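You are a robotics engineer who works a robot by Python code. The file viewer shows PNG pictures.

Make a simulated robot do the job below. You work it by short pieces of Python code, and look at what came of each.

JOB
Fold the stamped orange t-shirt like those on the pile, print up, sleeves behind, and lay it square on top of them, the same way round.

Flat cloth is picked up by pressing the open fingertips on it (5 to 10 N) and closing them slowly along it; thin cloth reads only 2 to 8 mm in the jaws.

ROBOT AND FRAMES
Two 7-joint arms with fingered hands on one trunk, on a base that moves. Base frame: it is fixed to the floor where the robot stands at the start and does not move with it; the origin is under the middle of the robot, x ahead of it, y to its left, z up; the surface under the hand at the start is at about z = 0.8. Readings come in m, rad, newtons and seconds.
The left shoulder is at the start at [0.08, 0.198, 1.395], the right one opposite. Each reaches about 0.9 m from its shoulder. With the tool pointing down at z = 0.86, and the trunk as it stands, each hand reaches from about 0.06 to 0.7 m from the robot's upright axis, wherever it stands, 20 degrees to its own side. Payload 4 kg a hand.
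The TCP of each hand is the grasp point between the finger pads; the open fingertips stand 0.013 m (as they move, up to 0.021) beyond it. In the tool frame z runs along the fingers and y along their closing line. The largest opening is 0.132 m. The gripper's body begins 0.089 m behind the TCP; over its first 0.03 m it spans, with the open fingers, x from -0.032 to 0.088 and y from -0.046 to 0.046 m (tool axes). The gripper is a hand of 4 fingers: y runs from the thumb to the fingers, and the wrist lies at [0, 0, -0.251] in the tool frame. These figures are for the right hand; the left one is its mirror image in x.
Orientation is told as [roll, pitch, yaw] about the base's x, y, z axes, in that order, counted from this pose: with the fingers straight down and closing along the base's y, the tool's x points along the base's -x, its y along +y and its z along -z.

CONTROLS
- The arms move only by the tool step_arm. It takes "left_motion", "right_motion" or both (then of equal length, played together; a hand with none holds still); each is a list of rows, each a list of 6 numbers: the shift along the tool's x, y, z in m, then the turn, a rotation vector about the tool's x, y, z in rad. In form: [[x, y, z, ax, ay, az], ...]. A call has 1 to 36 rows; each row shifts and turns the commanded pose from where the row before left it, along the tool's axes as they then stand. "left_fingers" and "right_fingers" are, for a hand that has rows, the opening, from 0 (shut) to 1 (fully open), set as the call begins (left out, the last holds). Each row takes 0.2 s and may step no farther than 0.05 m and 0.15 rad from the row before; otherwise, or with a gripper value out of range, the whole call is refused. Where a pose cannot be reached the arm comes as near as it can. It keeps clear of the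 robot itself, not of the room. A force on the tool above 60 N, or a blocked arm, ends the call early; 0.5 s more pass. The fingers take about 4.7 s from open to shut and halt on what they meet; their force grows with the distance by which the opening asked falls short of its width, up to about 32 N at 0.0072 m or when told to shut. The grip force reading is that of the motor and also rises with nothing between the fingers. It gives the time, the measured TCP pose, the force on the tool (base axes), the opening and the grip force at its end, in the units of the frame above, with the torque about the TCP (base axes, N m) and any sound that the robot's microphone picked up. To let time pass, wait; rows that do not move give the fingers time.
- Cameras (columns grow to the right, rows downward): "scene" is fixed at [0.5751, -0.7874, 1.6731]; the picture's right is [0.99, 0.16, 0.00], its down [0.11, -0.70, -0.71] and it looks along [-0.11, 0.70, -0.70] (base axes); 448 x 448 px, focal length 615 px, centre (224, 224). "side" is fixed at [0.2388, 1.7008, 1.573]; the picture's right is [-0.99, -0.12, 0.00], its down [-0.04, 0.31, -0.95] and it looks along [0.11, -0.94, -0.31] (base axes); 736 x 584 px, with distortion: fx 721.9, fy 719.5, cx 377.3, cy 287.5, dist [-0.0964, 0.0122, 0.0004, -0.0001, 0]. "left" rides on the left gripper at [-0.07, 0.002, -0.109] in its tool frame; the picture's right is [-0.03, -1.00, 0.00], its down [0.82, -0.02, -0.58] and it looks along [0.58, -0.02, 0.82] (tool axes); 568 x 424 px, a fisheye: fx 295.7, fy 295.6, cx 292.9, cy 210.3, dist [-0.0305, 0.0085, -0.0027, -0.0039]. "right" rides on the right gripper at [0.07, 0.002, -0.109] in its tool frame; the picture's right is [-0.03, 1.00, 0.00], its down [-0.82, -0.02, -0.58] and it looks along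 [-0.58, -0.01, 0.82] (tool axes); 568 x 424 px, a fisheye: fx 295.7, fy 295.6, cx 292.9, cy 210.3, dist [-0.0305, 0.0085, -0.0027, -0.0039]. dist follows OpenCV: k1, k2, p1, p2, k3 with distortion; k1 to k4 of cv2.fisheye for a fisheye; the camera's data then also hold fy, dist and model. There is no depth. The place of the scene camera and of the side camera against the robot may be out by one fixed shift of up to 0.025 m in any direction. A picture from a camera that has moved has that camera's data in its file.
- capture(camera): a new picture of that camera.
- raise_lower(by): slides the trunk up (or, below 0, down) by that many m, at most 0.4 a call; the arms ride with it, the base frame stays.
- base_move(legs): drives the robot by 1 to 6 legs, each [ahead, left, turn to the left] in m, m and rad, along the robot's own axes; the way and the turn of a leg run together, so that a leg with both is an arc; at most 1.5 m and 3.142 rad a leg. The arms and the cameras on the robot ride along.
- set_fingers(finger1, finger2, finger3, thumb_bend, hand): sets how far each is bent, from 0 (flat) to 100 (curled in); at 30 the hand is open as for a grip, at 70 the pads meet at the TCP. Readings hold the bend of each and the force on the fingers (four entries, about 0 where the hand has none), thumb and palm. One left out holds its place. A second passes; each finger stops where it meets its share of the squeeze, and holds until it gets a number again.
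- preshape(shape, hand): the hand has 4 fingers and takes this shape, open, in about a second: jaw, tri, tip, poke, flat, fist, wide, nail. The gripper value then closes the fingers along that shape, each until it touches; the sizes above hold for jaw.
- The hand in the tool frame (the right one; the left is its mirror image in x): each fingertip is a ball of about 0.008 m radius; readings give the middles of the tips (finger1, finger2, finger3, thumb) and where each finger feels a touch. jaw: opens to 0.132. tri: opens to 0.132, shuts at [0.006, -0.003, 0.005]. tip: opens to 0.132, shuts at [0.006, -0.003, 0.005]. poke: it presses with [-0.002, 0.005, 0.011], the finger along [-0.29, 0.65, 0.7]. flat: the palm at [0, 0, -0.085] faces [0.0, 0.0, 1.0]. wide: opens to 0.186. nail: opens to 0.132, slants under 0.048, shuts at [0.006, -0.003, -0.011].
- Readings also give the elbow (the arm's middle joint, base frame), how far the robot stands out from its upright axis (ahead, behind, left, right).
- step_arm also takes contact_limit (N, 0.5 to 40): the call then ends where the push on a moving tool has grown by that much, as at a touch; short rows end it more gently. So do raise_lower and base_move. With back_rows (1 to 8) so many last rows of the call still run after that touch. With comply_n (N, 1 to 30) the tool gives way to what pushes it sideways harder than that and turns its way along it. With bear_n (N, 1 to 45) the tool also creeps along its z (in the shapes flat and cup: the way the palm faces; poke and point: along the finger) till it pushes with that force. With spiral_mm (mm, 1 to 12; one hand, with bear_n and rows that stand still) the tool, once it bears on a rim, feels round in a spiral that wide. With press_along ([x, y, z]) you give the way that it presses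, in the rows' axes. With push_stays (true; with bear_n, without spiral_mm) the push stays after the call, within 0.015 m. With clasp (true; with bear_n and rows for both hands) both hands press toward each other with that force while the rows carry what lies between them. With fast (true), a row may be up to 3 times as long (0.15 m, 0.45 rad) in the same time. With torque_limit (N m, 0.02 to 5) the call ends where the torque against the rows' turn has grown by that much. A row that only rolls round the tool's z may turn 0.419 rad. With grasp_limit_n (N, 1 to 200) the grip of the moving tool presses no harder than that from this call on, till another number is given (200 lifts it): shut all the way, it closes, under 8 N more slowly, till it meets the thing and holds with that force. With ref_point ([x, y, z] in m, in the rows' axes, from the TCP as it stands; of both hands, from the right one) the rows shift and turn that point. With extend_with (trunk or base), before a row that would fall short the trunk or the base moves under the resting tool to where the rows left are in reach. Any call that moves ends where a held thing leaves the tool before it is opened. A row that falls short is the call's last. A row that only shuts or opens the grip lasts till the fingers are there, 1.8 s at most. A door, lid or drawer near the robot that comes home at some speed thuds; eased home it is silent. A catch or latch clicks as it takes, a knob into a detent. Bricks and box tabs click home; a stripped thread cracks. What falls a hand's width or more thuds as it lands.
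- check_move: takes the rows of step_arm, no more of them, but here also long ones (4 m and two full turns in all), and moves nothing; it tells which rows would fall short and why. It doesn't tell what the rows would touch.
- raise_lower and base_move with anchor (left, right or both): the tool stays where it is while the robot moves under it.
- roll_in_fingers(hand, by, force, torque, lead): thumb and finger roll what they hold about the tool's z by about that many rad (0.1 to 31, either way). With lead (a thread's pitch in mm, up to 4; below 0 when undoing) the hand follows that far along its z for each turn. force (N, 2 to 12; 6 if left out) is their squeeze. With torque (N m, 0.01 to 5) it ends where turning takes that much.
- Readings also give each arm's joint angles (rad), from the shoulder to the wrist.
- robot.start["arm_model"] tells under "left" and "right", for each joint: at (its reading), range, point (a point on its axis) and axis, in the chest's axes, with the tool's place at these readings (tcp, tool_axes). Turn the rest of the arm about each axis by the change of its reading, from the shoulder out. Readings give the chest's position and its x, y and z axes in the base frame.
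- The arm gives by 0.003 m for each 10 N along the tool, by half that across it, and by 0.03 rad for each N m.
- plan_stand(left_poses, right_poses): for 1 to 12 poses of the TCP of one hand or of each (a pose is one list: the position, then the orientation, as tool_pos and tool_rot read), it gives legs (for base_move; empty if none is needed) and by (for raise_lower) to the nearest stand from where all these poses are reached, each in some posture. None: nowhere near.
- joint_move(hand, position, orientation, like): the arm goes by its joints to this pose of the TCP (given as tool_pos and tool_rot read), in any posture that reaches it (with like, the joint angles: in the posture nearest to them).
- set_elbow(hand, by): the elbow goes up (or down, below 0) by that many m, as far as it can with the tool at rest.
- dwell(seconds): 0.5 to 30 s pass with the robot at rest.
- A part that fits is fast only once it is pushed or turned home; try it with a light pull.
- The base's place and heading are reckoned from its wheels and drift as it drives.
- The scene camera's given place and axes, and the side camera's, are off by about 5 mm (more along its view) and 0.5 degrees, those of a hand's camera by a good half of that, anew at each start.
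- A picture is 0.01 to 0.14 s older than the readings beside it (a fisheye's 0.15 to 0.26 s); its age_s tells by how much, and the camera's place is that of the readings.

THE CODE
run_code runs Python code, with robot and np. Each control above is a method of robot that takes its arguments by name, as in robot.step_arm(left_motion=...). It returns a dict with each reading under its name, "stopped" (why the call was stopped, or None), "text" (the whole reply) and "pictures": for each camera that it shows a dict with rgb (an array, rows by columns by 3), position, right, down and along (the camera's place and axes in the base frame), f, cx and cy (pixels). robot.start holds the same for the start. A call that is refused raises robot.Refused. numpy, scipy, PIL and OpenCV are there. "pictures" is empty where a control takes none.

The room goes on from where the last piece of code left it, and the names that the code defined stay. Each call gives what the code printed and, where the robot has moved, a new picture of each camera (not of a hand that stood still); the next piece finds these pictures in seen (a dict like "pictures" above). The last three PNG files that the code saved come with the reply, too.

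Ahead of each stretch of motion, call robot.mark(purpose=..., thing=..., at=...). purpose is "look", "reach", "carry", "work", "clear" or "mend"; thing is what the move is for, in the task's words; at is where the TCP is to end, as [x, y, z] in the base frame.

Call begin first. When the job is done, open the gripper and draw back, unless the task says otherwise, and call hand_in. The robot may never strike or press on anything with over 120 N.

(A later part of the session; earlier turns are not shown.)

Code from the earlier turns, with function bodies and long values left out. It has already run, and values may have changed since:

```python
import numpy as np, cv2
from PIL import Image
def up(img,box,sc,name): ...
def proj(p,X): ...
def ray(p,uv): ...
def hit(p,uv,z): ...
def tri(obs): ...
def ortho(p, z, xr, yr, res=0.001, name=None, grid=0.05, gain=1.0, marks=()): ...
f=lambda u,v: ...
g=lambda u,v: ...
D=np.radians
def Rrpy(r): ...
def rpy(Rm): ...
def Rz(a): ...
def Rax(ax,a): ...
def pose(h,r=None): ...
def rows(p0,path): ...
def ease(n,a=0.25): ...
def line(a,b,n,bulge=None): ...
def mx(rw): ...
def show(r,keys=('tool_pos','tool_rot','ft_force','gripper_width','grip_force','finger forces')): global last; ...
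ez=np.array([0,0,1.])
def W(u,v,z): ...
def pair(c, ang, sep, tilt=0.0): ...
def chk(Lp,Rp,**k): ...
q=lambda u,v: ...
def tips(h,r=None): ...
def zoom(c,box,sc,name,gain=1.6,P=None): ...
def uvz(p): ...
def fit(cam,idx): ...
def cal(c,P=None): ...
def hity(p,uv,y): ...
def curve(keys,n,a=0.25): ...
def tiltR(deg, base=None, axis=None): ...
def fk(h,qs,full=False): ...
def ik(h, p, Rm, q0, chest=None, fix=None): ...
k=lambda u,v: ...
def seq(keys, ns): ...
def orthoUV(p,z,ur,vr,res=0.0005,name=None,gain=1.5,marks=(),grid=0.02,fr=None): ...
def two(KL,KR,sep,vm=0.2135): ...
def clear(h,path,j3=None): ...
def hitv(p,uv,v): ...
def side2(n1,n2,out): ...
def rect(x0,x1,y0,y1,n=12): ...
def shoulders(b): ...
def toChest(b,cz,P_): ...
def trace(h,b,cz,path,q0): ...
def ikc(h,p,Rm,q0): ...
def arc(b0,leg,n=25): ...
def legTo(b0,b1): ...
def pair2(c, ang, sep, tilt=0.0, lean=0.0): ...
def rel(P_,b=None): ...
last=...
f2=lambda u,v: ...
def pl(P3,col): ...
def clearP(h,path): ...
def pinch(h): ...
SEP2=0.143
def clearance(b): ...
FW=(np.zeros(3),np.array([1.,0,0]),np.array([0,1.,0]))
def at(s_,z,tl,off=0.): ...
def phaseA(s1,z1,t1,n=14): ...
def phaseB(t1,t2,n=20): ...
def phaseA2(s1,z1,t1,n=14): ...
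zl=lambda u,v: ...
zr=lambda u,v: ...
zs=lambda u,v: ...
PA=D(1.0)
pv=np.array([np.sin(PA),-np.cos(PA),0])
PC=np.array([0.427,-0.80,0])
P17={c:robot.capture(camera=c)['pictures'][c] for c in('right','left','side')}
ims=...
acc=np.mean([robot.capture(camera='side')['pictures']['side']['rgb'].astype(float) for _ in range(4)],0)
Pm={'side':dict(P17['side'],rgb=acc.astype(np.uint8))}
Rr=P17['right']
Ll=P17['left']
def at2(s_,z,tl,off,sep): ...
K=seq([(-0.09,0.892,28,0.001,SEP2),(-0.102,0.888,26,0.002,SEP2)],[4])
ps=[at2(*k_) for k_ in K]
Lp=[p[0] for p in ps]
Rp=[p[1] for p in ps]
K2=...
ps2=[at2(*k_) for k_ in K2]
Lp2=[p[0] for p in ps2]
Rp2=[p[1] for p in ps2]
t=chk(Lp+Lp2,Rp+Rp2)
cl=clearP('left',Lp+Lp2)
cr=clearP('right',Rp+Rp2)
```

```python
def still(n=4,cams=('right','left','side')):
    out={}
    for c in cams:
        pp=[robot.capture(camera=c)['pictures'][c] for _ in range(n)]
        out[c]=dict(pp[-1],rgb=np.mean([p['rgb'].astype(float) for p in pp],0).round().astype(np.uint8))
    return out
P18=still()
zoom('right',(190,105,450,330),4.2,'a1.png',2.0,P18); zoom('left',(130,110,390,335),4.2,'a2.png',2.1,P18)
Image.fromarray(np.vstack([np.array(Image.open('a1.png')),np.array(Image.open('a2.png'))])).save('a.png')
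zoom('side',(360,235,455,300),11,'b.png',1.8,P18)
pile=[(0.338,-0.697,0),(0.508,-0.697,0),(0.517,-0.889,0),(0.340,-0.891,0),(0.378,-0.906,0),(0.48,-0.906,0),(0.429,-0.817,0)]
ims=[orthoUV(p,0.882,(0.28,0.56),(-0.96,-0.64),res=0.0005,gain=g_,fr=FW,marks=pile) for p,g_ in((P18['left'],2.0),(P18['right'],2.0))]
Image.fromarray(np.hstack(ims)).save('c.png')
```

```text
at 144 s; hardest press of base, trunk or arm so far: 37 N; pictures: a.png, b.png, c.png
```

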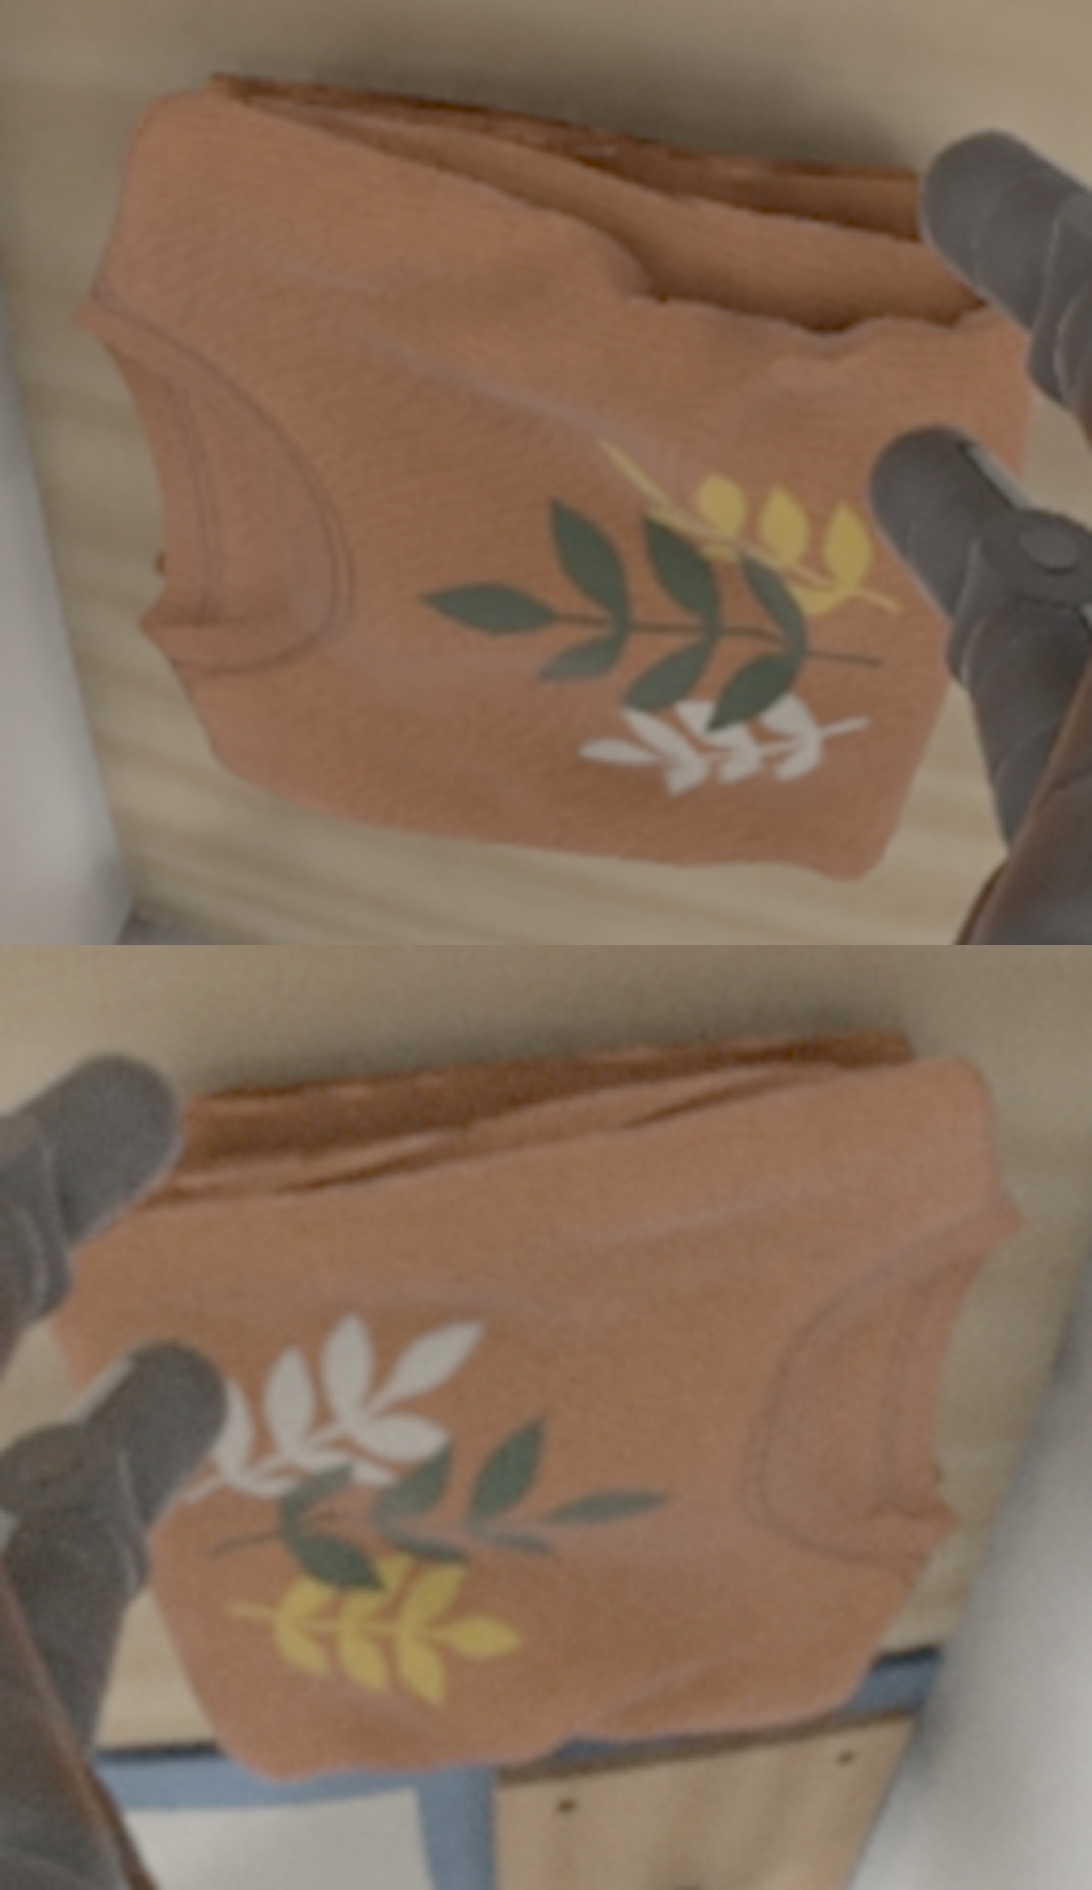

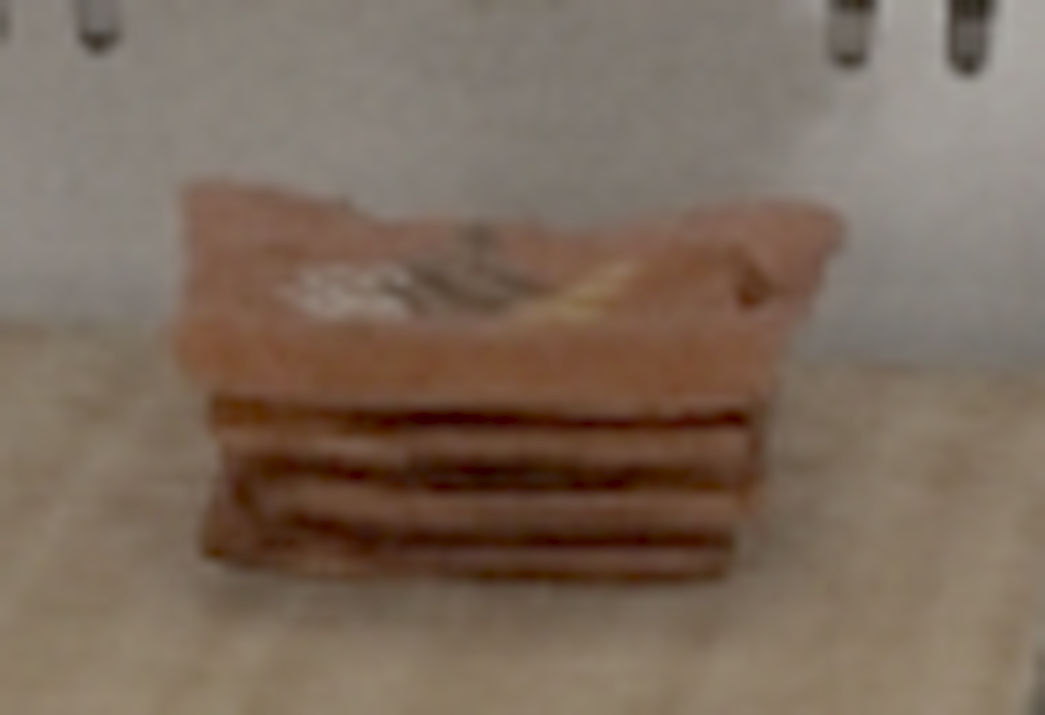

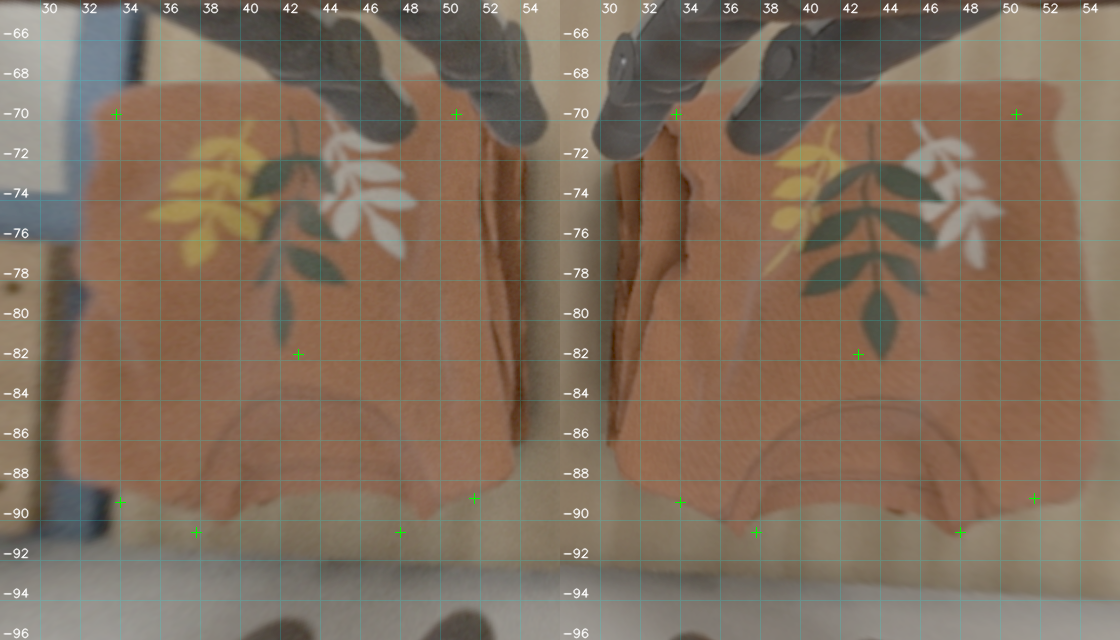

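```python
Ll=P18['left']; Rr=P18['right']; Sx=cal('side',P18)
zr=lambda u,v:(190+u/4.2,105+v/4.2); zl=lambda u,v:(130+u/4.2,110+(v-945)/4.2); zs=lambda u,v:(360+u/11,235+v/11)
print('sh -x',tri([(Rr,zr(160,100)),(Ll,zl(848,1698))]),tri([(Rr,zr(160,100)),(Sx,zs(843,222))]))
print('sh +x',tri([(Rr,zr(222,762)),(Ll,zl(972,1065))]),tri([(Ll,zl(972,1065)),(Sx,zs(186,192))]))
for nm,a,b in(('neck -x',(76,318),(958,1518)),('neck +x',(140,627),(1026,1220)),('green tip',(422,600),(672,1497)),('stem',(882,662),(208,1553)),('white tip',(580,752),(486,1324)),('white side',(672,797),(353,1313)),('yellow tip',(603,442),(522,1641)),('yellow stem',(900,610),(230,1610)),('g leaf-x',(555,498),(555,1553)),('g leaf+x',(538,681),(545,1416))):
    print(nm,tri([(Rr,zr(*a)),(Ll,zl(*b))]))
print('fold corner -x',tri([(Ll,zl(262,1775)),(Sx,zs(780,335))]),'+x',tri([(Rr,zr(862,878)),(Sx,zs(178,335))]))
print('kink -x',tri([(Rr,zr(648,292)),(Sx,zs(745,290))]))
for y in(-0.80,-0.84,-0.87): print(y,'lower half edge -x',[hit(Rr,zr(*p),0.862) for p in((700,205),(500,135),(330,100))]); break
print('lower half edge +x',[hit(Ll,zl(*p),0.862) for p in((440,1132),(650,1085),(790,1062))])
```

```text
sh -x (array([ 0.312, -0.879,  0.879]), [0.0011167134661430175, 0.0011167134661432]) (array([ 0.312, -0.878,  0.879]), [0.0009692022442377725, 0.0009692022442378169])
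sh +x (array([ 0.533, -0.884,  0.881]), [0.0047651625735284356, 0.004765162573528712]) (array([ 0.536, -0.876,  0.883]), [0.0004701952757738276, 0.0004701952757736209])
neck -x (array([ 0.377, -0.913,  0.869]), [0.0021469894059146944, 0.0021469894059142243])
neck +x (array([ 0.486, -0.91 ,  0.873]), [0.002943691644373863, 0.0029436916443741014])
green tip (array([ 0.43 , -0.814,  0.892]), [0.0025767144732277425, 0.0025767144732278865])
stem (array([ 0.43 , -0.701,  0.887]), [0.0019014925510951219, 0.001901492551095306])
white tip (array([ 0.484, -0.772,  0.886]), [0.0020049081259354167, 0.002004908125935712])
white side (array([ 0.494, -0.744,  0.889]), [0.0020784323851080672, 0.0020784323851077697])
yellow tip (array([ 0.379, -0.775,  0.885]), [0.0017903606951700404, 0.001790360695170237])
yellow stem (array([ 0.411, -0.701,  0.888]), [0.0013852419278768623, 0.0013852419278771418])
g leaf-x (array([ 0.403, -0.786,  0.878]), [0.0015259493481226568, 0.0015259493481226858])
g leaf+x (array([ 0.457, -0.784,  0.887]), [0.00259509143197542, 0.0025950914319754935])
fold corner -x (array([ 0.329, -0.693,  0.888]), [0.005544055975764319, 0.0055440559757641275]) +x (array([ 0.517, -0.685,  0.889]), [0.0010376306334944677, 0.0010376306334945599])
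kink -x (array([ 0.341, -0.771,  0.885]), [0.0002674169483282841, 0.00026741694832833104])
-0.8 lower half edge -x [array([ 0.33 , -0.763,  0.862]), array([ 0.32 , -0.807,  0.862]), array([ 0.316, -0.845,  0.862])]
lower half edge +x [array([ 0.519, -0.765,  0.862]), array([ 0.525, -0.811,  0.862]), array([ 0.528, -0.843,  0.862])]
at 144 s; hardest press of base, trunk or arm so far: 37 N; pictures: none, as the robot has not moved
```

```python
def sideposes(xl,xr,y,z,tl,tr_=None,leanL=0,leanR=0):
    # xl,xr: x of the inner fingertip centres
    out=[]
    for sg,x_,t_,ln in((1,xl,tl,leanL),(-1,xr,tr_ or tl,leanR)):
        Rm=Rax([1,0,0],D(-t_))@Rax([0,1,0],sg*D(ln))@Rrpy([0,0,0])
        out.append((np.array([x_,y,z])-sg*0.018*Rm[:,0],Rm))
    return out
for zrel in (1.0,1.04):
  for tl,ln in((20,0),(24,0),(28,0),(20,-4),(24,-4)):
    a=sideposes(0.556,0.289,-0.858,zrel,tl,20,ln); b=sideposes(0.518,0.342,-0.858,zrel,tl,20,ln)
    Lp=line(pose('left'),a[0],6)+line(a[0],b[0],4); Rp=line(pose('right'),a[1],6)+line(a[1],b[1],4)
    cl=clearP('left',Lp); print(zrel,tl,ln,chk(Lp,Rp)[:150],np.round(cl[5,2:],2))
```

```text
1.0 20 0 every row is in reach [ 0.    0.07  0.96  0.44  0.4   2.73  1.79 -0.98]
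1.0 24 0 every row is in reach [ 0.    0.08  0.84  0.54  0.47  2.77  1.77 -0.97]
1.0 28 0 every row is in reach [ 0.    0.1   0.73  0.6   0.55  2.82  1.73 -0.96]
1.0 20 -4 every row is in reach [ 0.    0.05  0.9   0.5   0.43  2.65  1.79 -0.94]
1.0 24 -4 every row is in reach [ 0.    0.06  0.78  0.58  0.51  2.7   1.76 -0.93]
1.04 20 0 every row is in reach [ 0.    0.07  1.    0.48  0.38  2.69  1.88 -1.01]
1.04 24 0 every row is in reach [ 0.    0.08  0.88  0.58  0.46  2.73  1.86 -1.  ]
1.04 28 0 every row is in reach [ 0.    0.1   0.78  0.64  0.53  2.77  1.82 -0.99]
1.04 20 -4 every row is in reach [ 0.    0.05  0.95  0.54  0.41  2.61  1.88 -0.98]
1.04 24 -4 every row is in reach [ 0.    0.06  0.83  0.62  0.49  2.65  1.85 -0.97]
at 144 s; hardest press of base, trunk or arm so far: 37 N; pictures: scene, side
```

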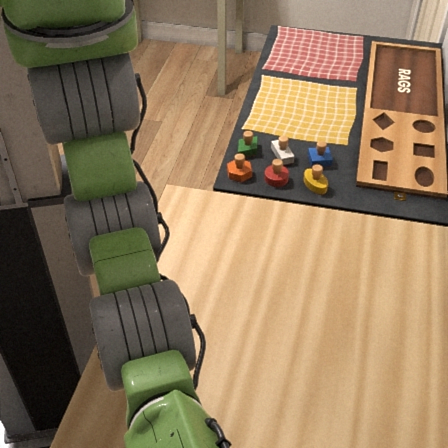

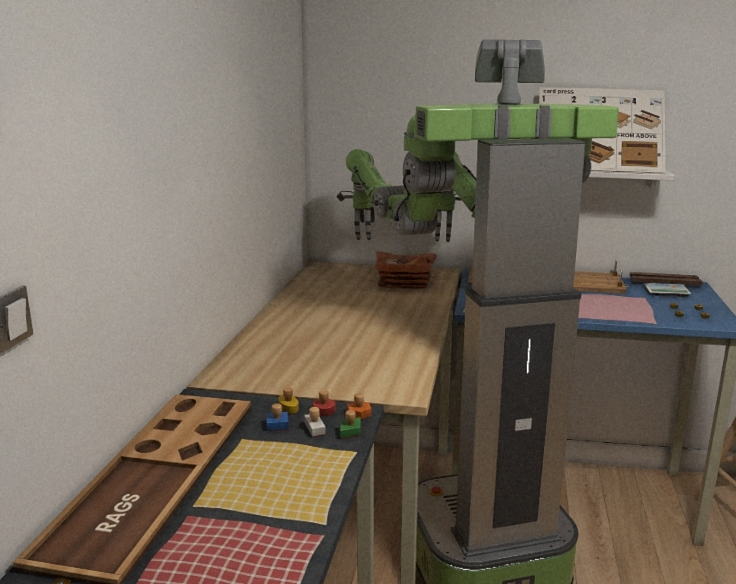

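```python
a=sideposes(0.557,0.288,-0.858,1.0,20,20)
Lp=line(pose('left'),a[0],12); Rp=line(pose('right'),a[1],12)
t=chk(Lp,Rp); print(t)
if t.startswith('every'):
    robot.mark(purpose="reach",thing="folded orange t-shirt, beside its spread shoulders",at=[0.27,-0.858,0.875])
    r=show(robot.step_arm(left_motion=rows(pose('left'),Lp),right_motion=rows(pose('right'),Rp),left_fingers=0.1,right_fingers=0.1))
    if r['stopped'] is None:
        r=show(robot.raise_lower(by=float(0.876-r['left_tool_pos'][2])))
        print(r['left_elbow'],r['right_elbow'],tips('left'),tips('right'))
```

```text
every row is in reach
t 147.8 stopped None
left {'tool_pos': [0.5751, -0.8579, 0.9991], 'tool_rot': [-0.346, 0.004, 0.0], 'ft_force': [-2.3, 0.4, 1.7], 'gripper_width': 0.0144, 'grip_force': 0.1, 'finger forces': [0.1, 0.0, 0.0, 0.1, 0.0, 0.0]}
right {'tool_pos': [0.2698, -0.858, 1.0004], 'tool_rot': [-0.349, 0.0, 0.0], 'ft_force': [2.2, 2.3, 0.8], 'gripper_width': 0.0128, 'grip_force': 0.1, 'finger forces': [0.1, 0.1, 0.0, 0.0, 0.0, 0.1]}
chest [0.1055, -0.2091, 1.2902] base [0.0995, -0.2044, -1.215]
t 150.4 stopped None
left {'tool_pos': [0.5749, -0.8574, 0.8762], 'tool_rot': [-0.347, 0.004, 0.0], 'ft_force': [-2.8, 3.1, 1.1], 'gripper_width': 0.0144, 'grip_force': 0.1, 'finger forces': [0.1, 0.0, 0.0, 0.0, 0.1, 0.0]}
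right {'tool_pos': [0.2692, -0.858, 0.8779], 'tool_rot': [-0.351, 0.0, 0.0], 'ft_force': [1.8, 0.9, 0.5], 'gripper_width': 0.0128, 'grip_force': 0.2, 'finger forces': [0.0, 0.0, 0.0, 0.0, 0.0, 0.0]}
chest [0.1052, -0.2085, 1.168] base [0.0995, -0.2044, -1.215]
[0.446, -0.491, 1.079] [0.098, -0.547, 0.987] [array([ 0.593, -0.847,  0.867]), array([ 0.557, -0.846,  0.867]), array([ 0.556, -0.872,  0.876]), array([ 0.593, -0.873,  0.877])] [array([ 0.251, -0.846,  0.869]), array([ 0.287, -0.846,  0.868]), array([ 0.287, -0.872,  0.878]), array([ 0.251, -0.872,  0.878])]
at 150 s; hardest press of base, trunk or arm so far: 37 N; pictures: scene, right, left, side
```

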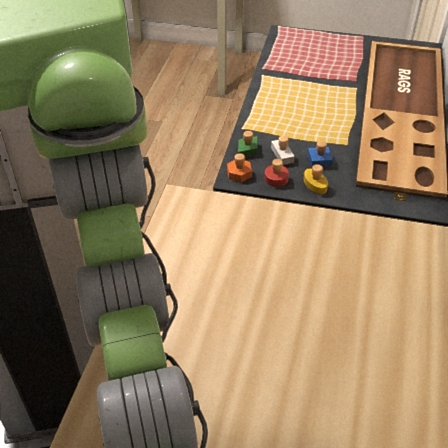

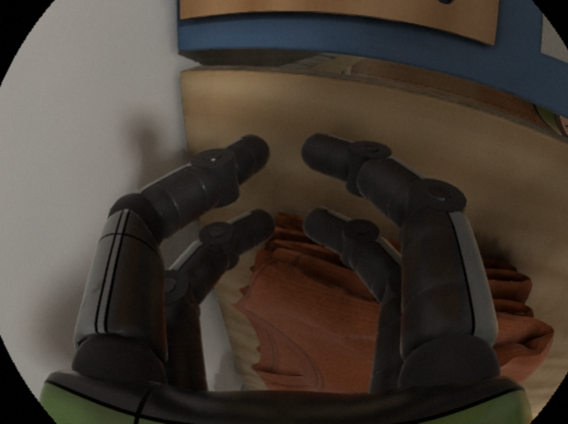

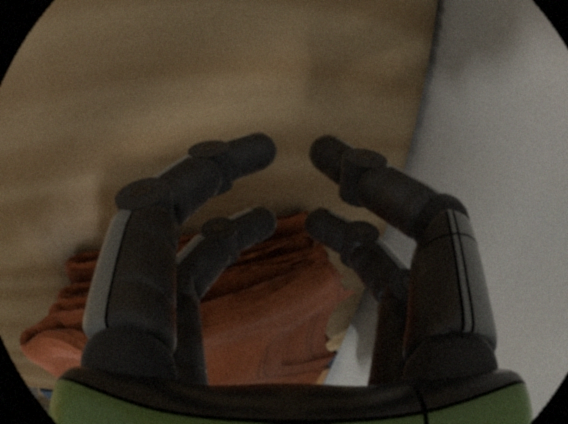

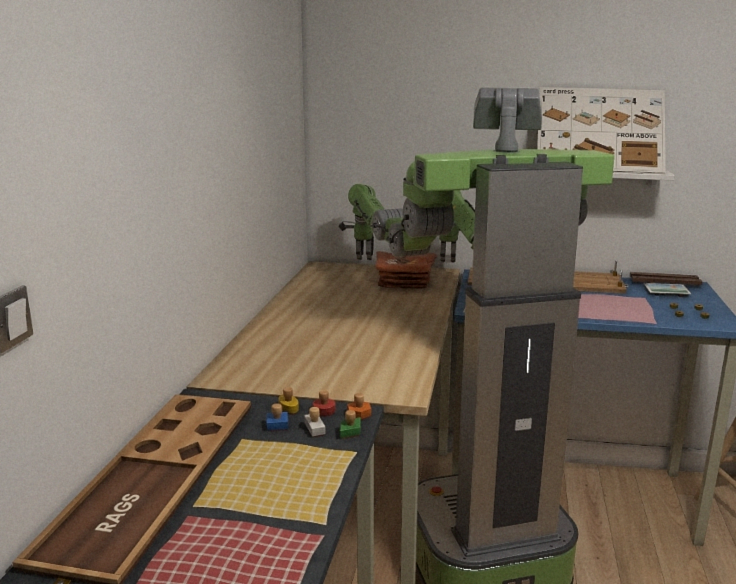

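```python
P19=still(3)
def markimg(c,P,pts_,box,sc,name,gain):
    zoom(c,box,sc,name,gain,P); im=np.array(Image.open(name)); p=cal(c,P)
    for X in pts_:
        u,v=proj(p,np.array(X,float)); cv2.drawMarker(im,(int((u-box[0])*sc),int((v-box[1])*sc)),(0,255,0),cv2.MARKER_CROSS,12,1)
    Image.fromarray(im).save(name)
markimg('right',P19,[(x_,y_,z_) for x_ in(0.31,0.34) for y_,z_ in((-0.846,0.866),(-0.872,0.875))],(190,180,430,400),4.5,'a.png',2.1)
markimg('left',P19,[(x_,y_,z_) for x_ in(0.535,0.515) for y_,z_ in((-0.846,0.866),(-0.872,0.875))],(170,180,410,400),4.5,'b.png',2.2)
zoom('side',(345,225,470,300),9,'c.png',1.8,P19)
```

```text
at 150 s; hardest press of base, trunk or arm so far: 37 N; pictures: a.png, b.png, c.png
```

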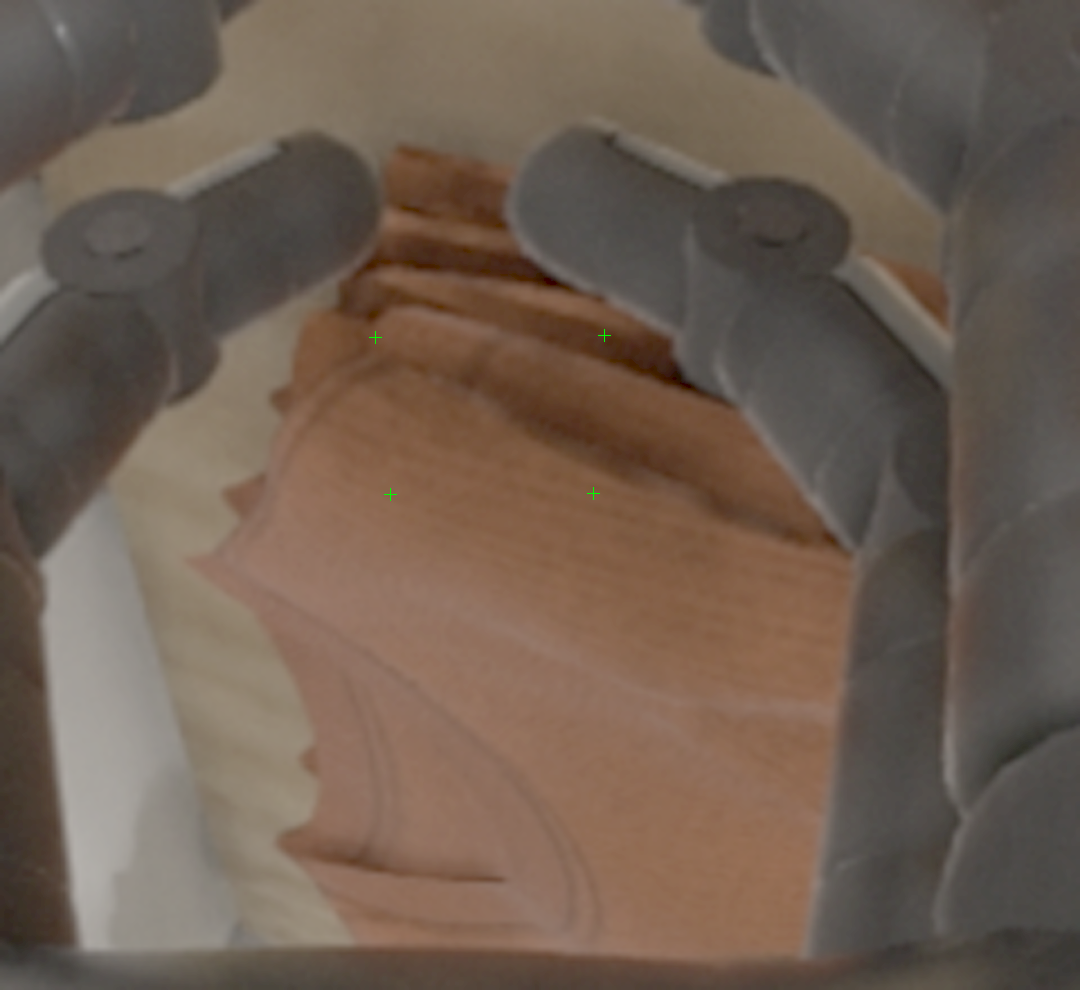

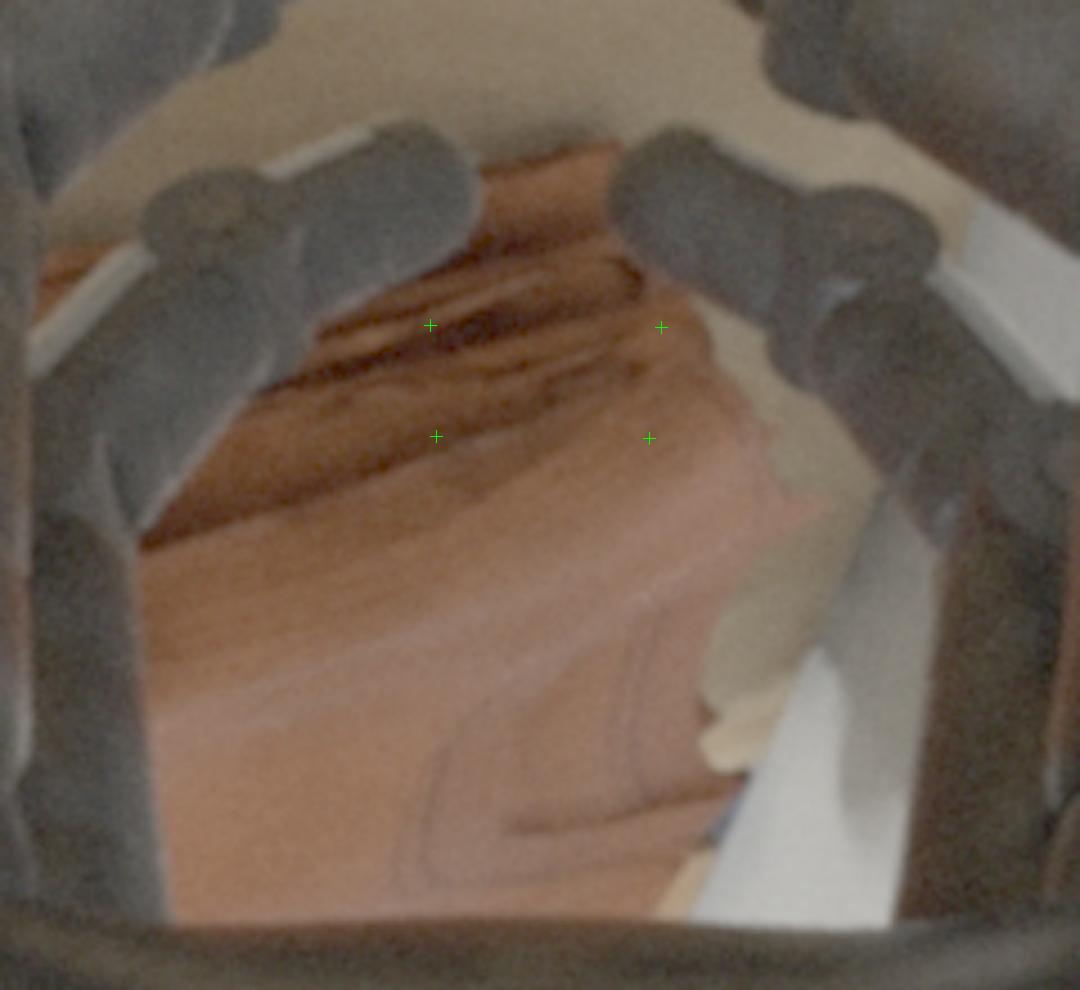

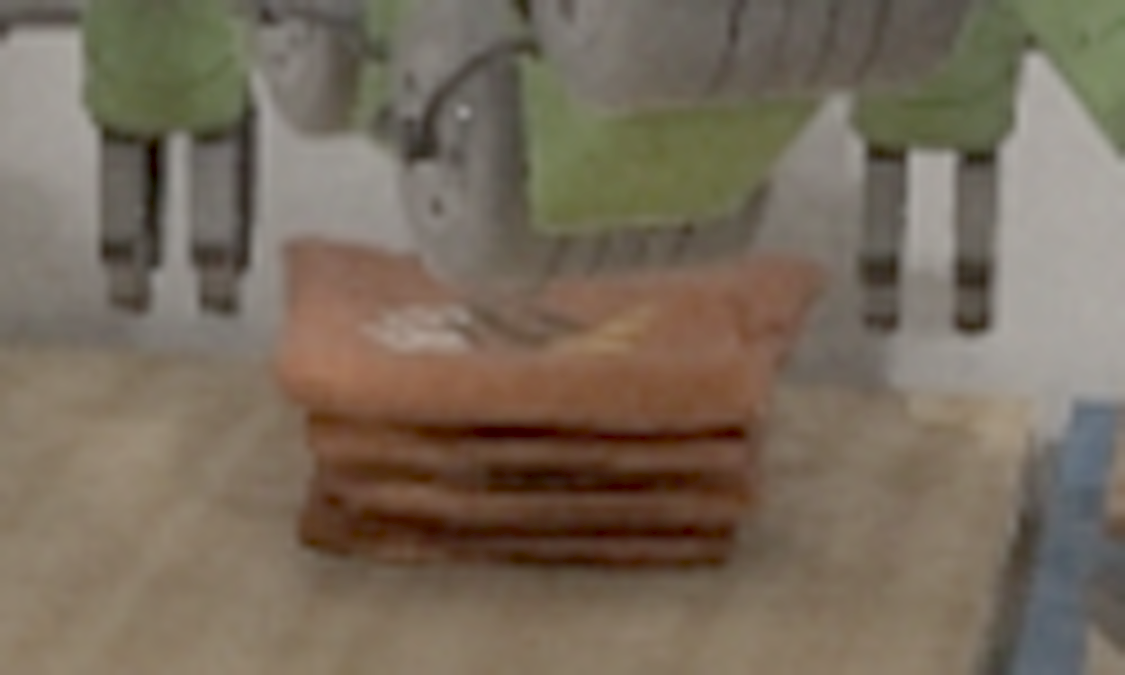

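```python
b=sideposes(0.521,0.337,-0.856,0.877,20,20)
Lp=line(pose('left'),b[0],10); Rp=line(pose('right'),b[1],10)
t=chk(Lp,Rp); print(t)
if t.startswith('every'):
    robot.mark(purpose="work",thing="folded orange t-shirt, pat its shoulders in square with the pile",at=[float(x) for x in b[1][0]])
    r=show(robot.step_arm(left_motion=rows(pose('left'),Lp),right_motion=rows(pose('right'),Rp),contact_limit=8))
    P20=still(3)
    zoom('right',(150,180,470,400),3.4,'a.png',2.1,P20); zoom('left',(120,180,440,400),3.4,'b.png',2.2,P20); zoom('side',(345,225,470,300),9,'c.png',1.8,P20)
```

```text
every row is in reach
t 153.5 stopped stopped in row 10 (right hand): the force on the tool changed by as much as was asked; the commanded pose now lies on the row's line, as far along as the tool got
left {'tool_pos': [0.5434, -0.856, 0.8786], 'tool_rot': [-0.347, -0.01, 0.0], 'ft_force': [3.0, -1.2, 2.5], 'gripper_width': 0.0136, 'grip_force': 0.1, 'finger forces': [0.1, 2.3, 0.0, 0.1, 0.0, 0.0]}
right {'tool_pos': [0.3162, -0.8566, 0.8766], 'tool_rot': [-0.351, 0.005, -0.002], 'ft_force': [-0.4, -1.1, 1.3], 'gripper_width': 0.0124, 'grip_force': 0.0, 'finger forces': [0.0, 0.1, 0.0, 0.0, 0.1, 0.0]}
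chest [0.1052, -0.2083, 1.1681] base [0.0995, -0.2044, -1.215]
at 154 s; hardest press of base, trunk or arm so far: 37 N; pictures: scene, right, left, side, a.png, b.png, c.png
```

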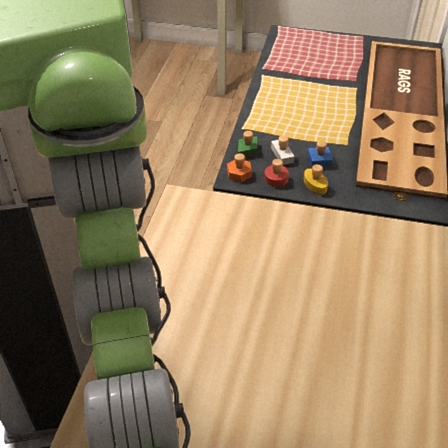

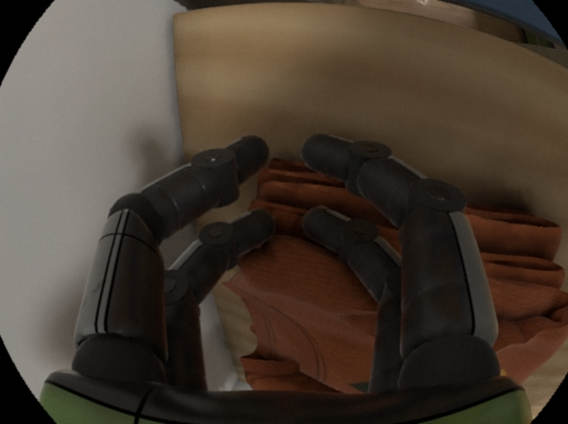

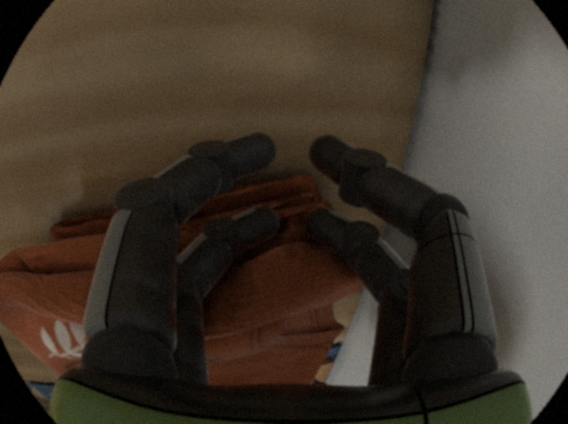

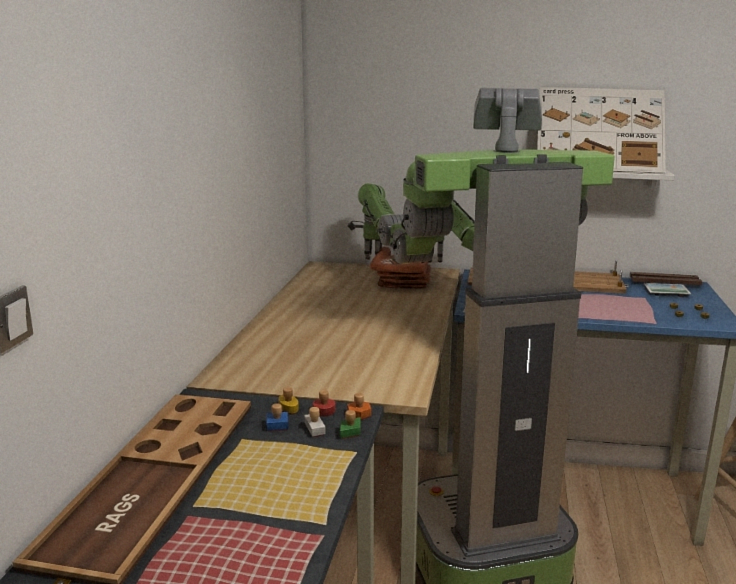

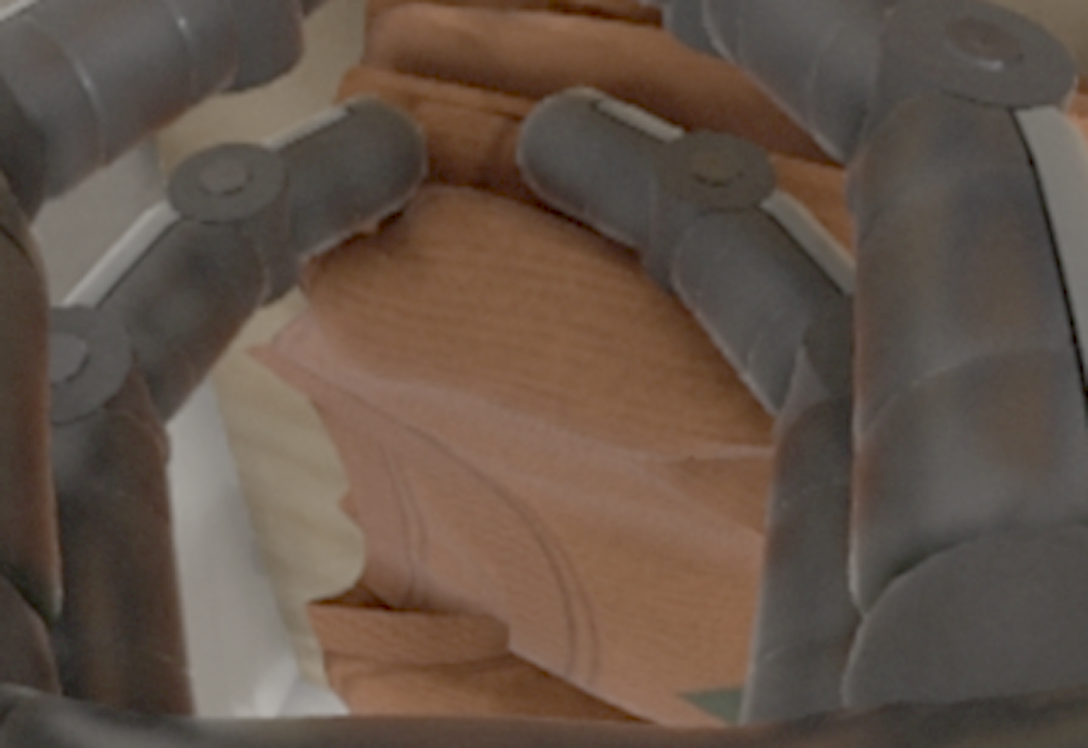

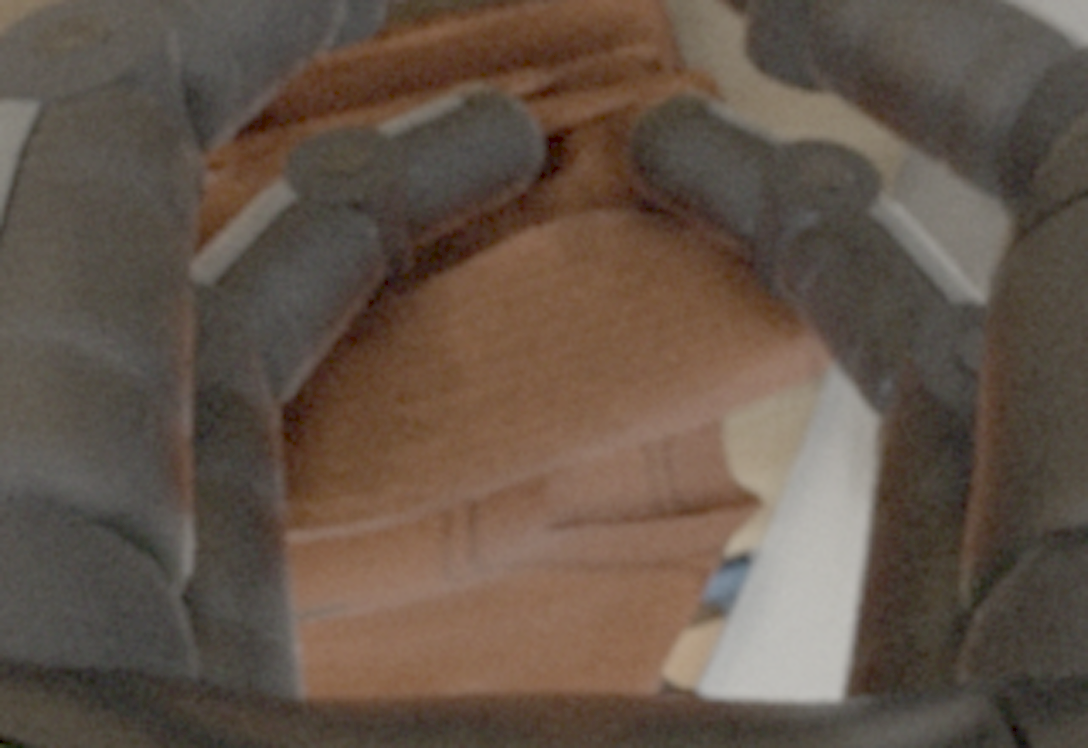

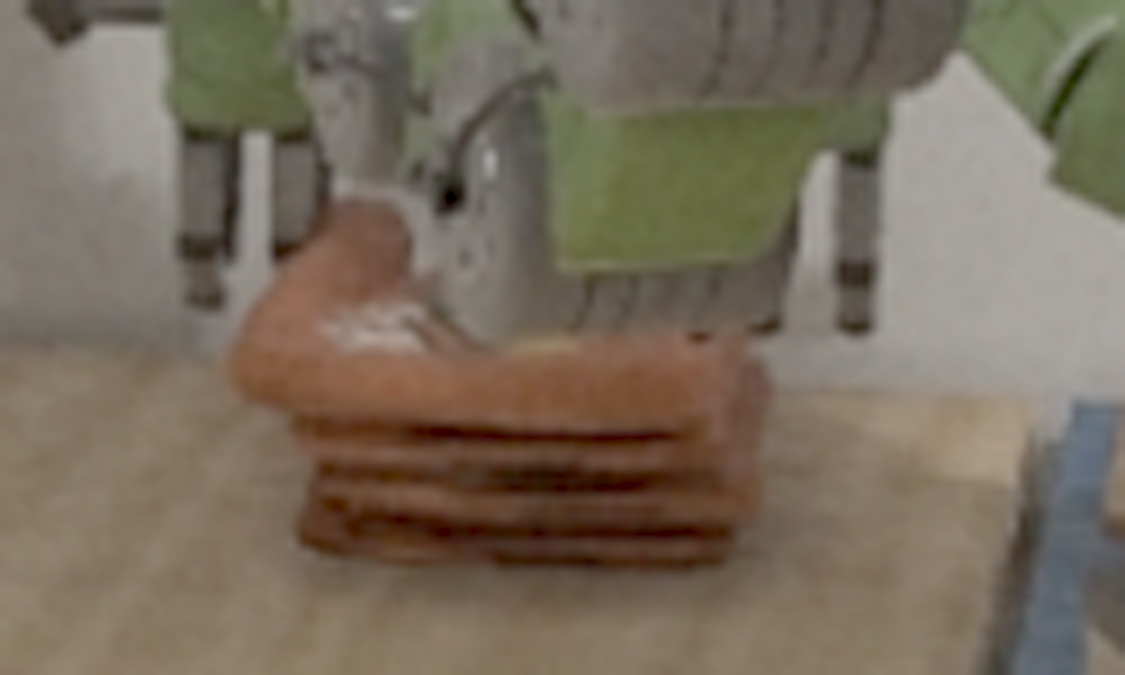

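```python
P20b=still(6,('side',))
zoom('side',(365,245,445,295),14,'a1.png',2.0,P19); zoom('side',(365,245,445,295),14,'a2.png',2.0,P20b)
Image.fromarray(np.vstack([np.array(Image.open('a1.png')),np.array(Image.open('a2.png'))])).save('a.png')
zoom('right',(200,130,568,400),3,'b.png',2.1,P20); zoom('left',(0,150,380,400),3,'c.png',2.3,P20)
print(tips('left'),tips('right')); print([l for l in last['text'].split('\n') if 'touch' in l or 'feel' in l])
```

```text
[array([ 0.562, -0.845,  0.87 ]), array([ 0.526, -0.845,  0.869]), array([ 0.525, -0.87 ,  0.878]), array([ 0.562, -0.872,  0.879])] [array([ 0.298, -0.844,  0.867]), array([ 0.334, -0.846,  0.867]), array([ 0.334, -0.871,  0.877]), array([ 0.298, -0.87 ,  0.877])]
['left_touch: [-, [0.0229, 0.0114, 0.0137], -, -]']
at 154 s; hardest press of base, trunk or arm so far: 37 N; pictures: a.png, b.png, c.png
```

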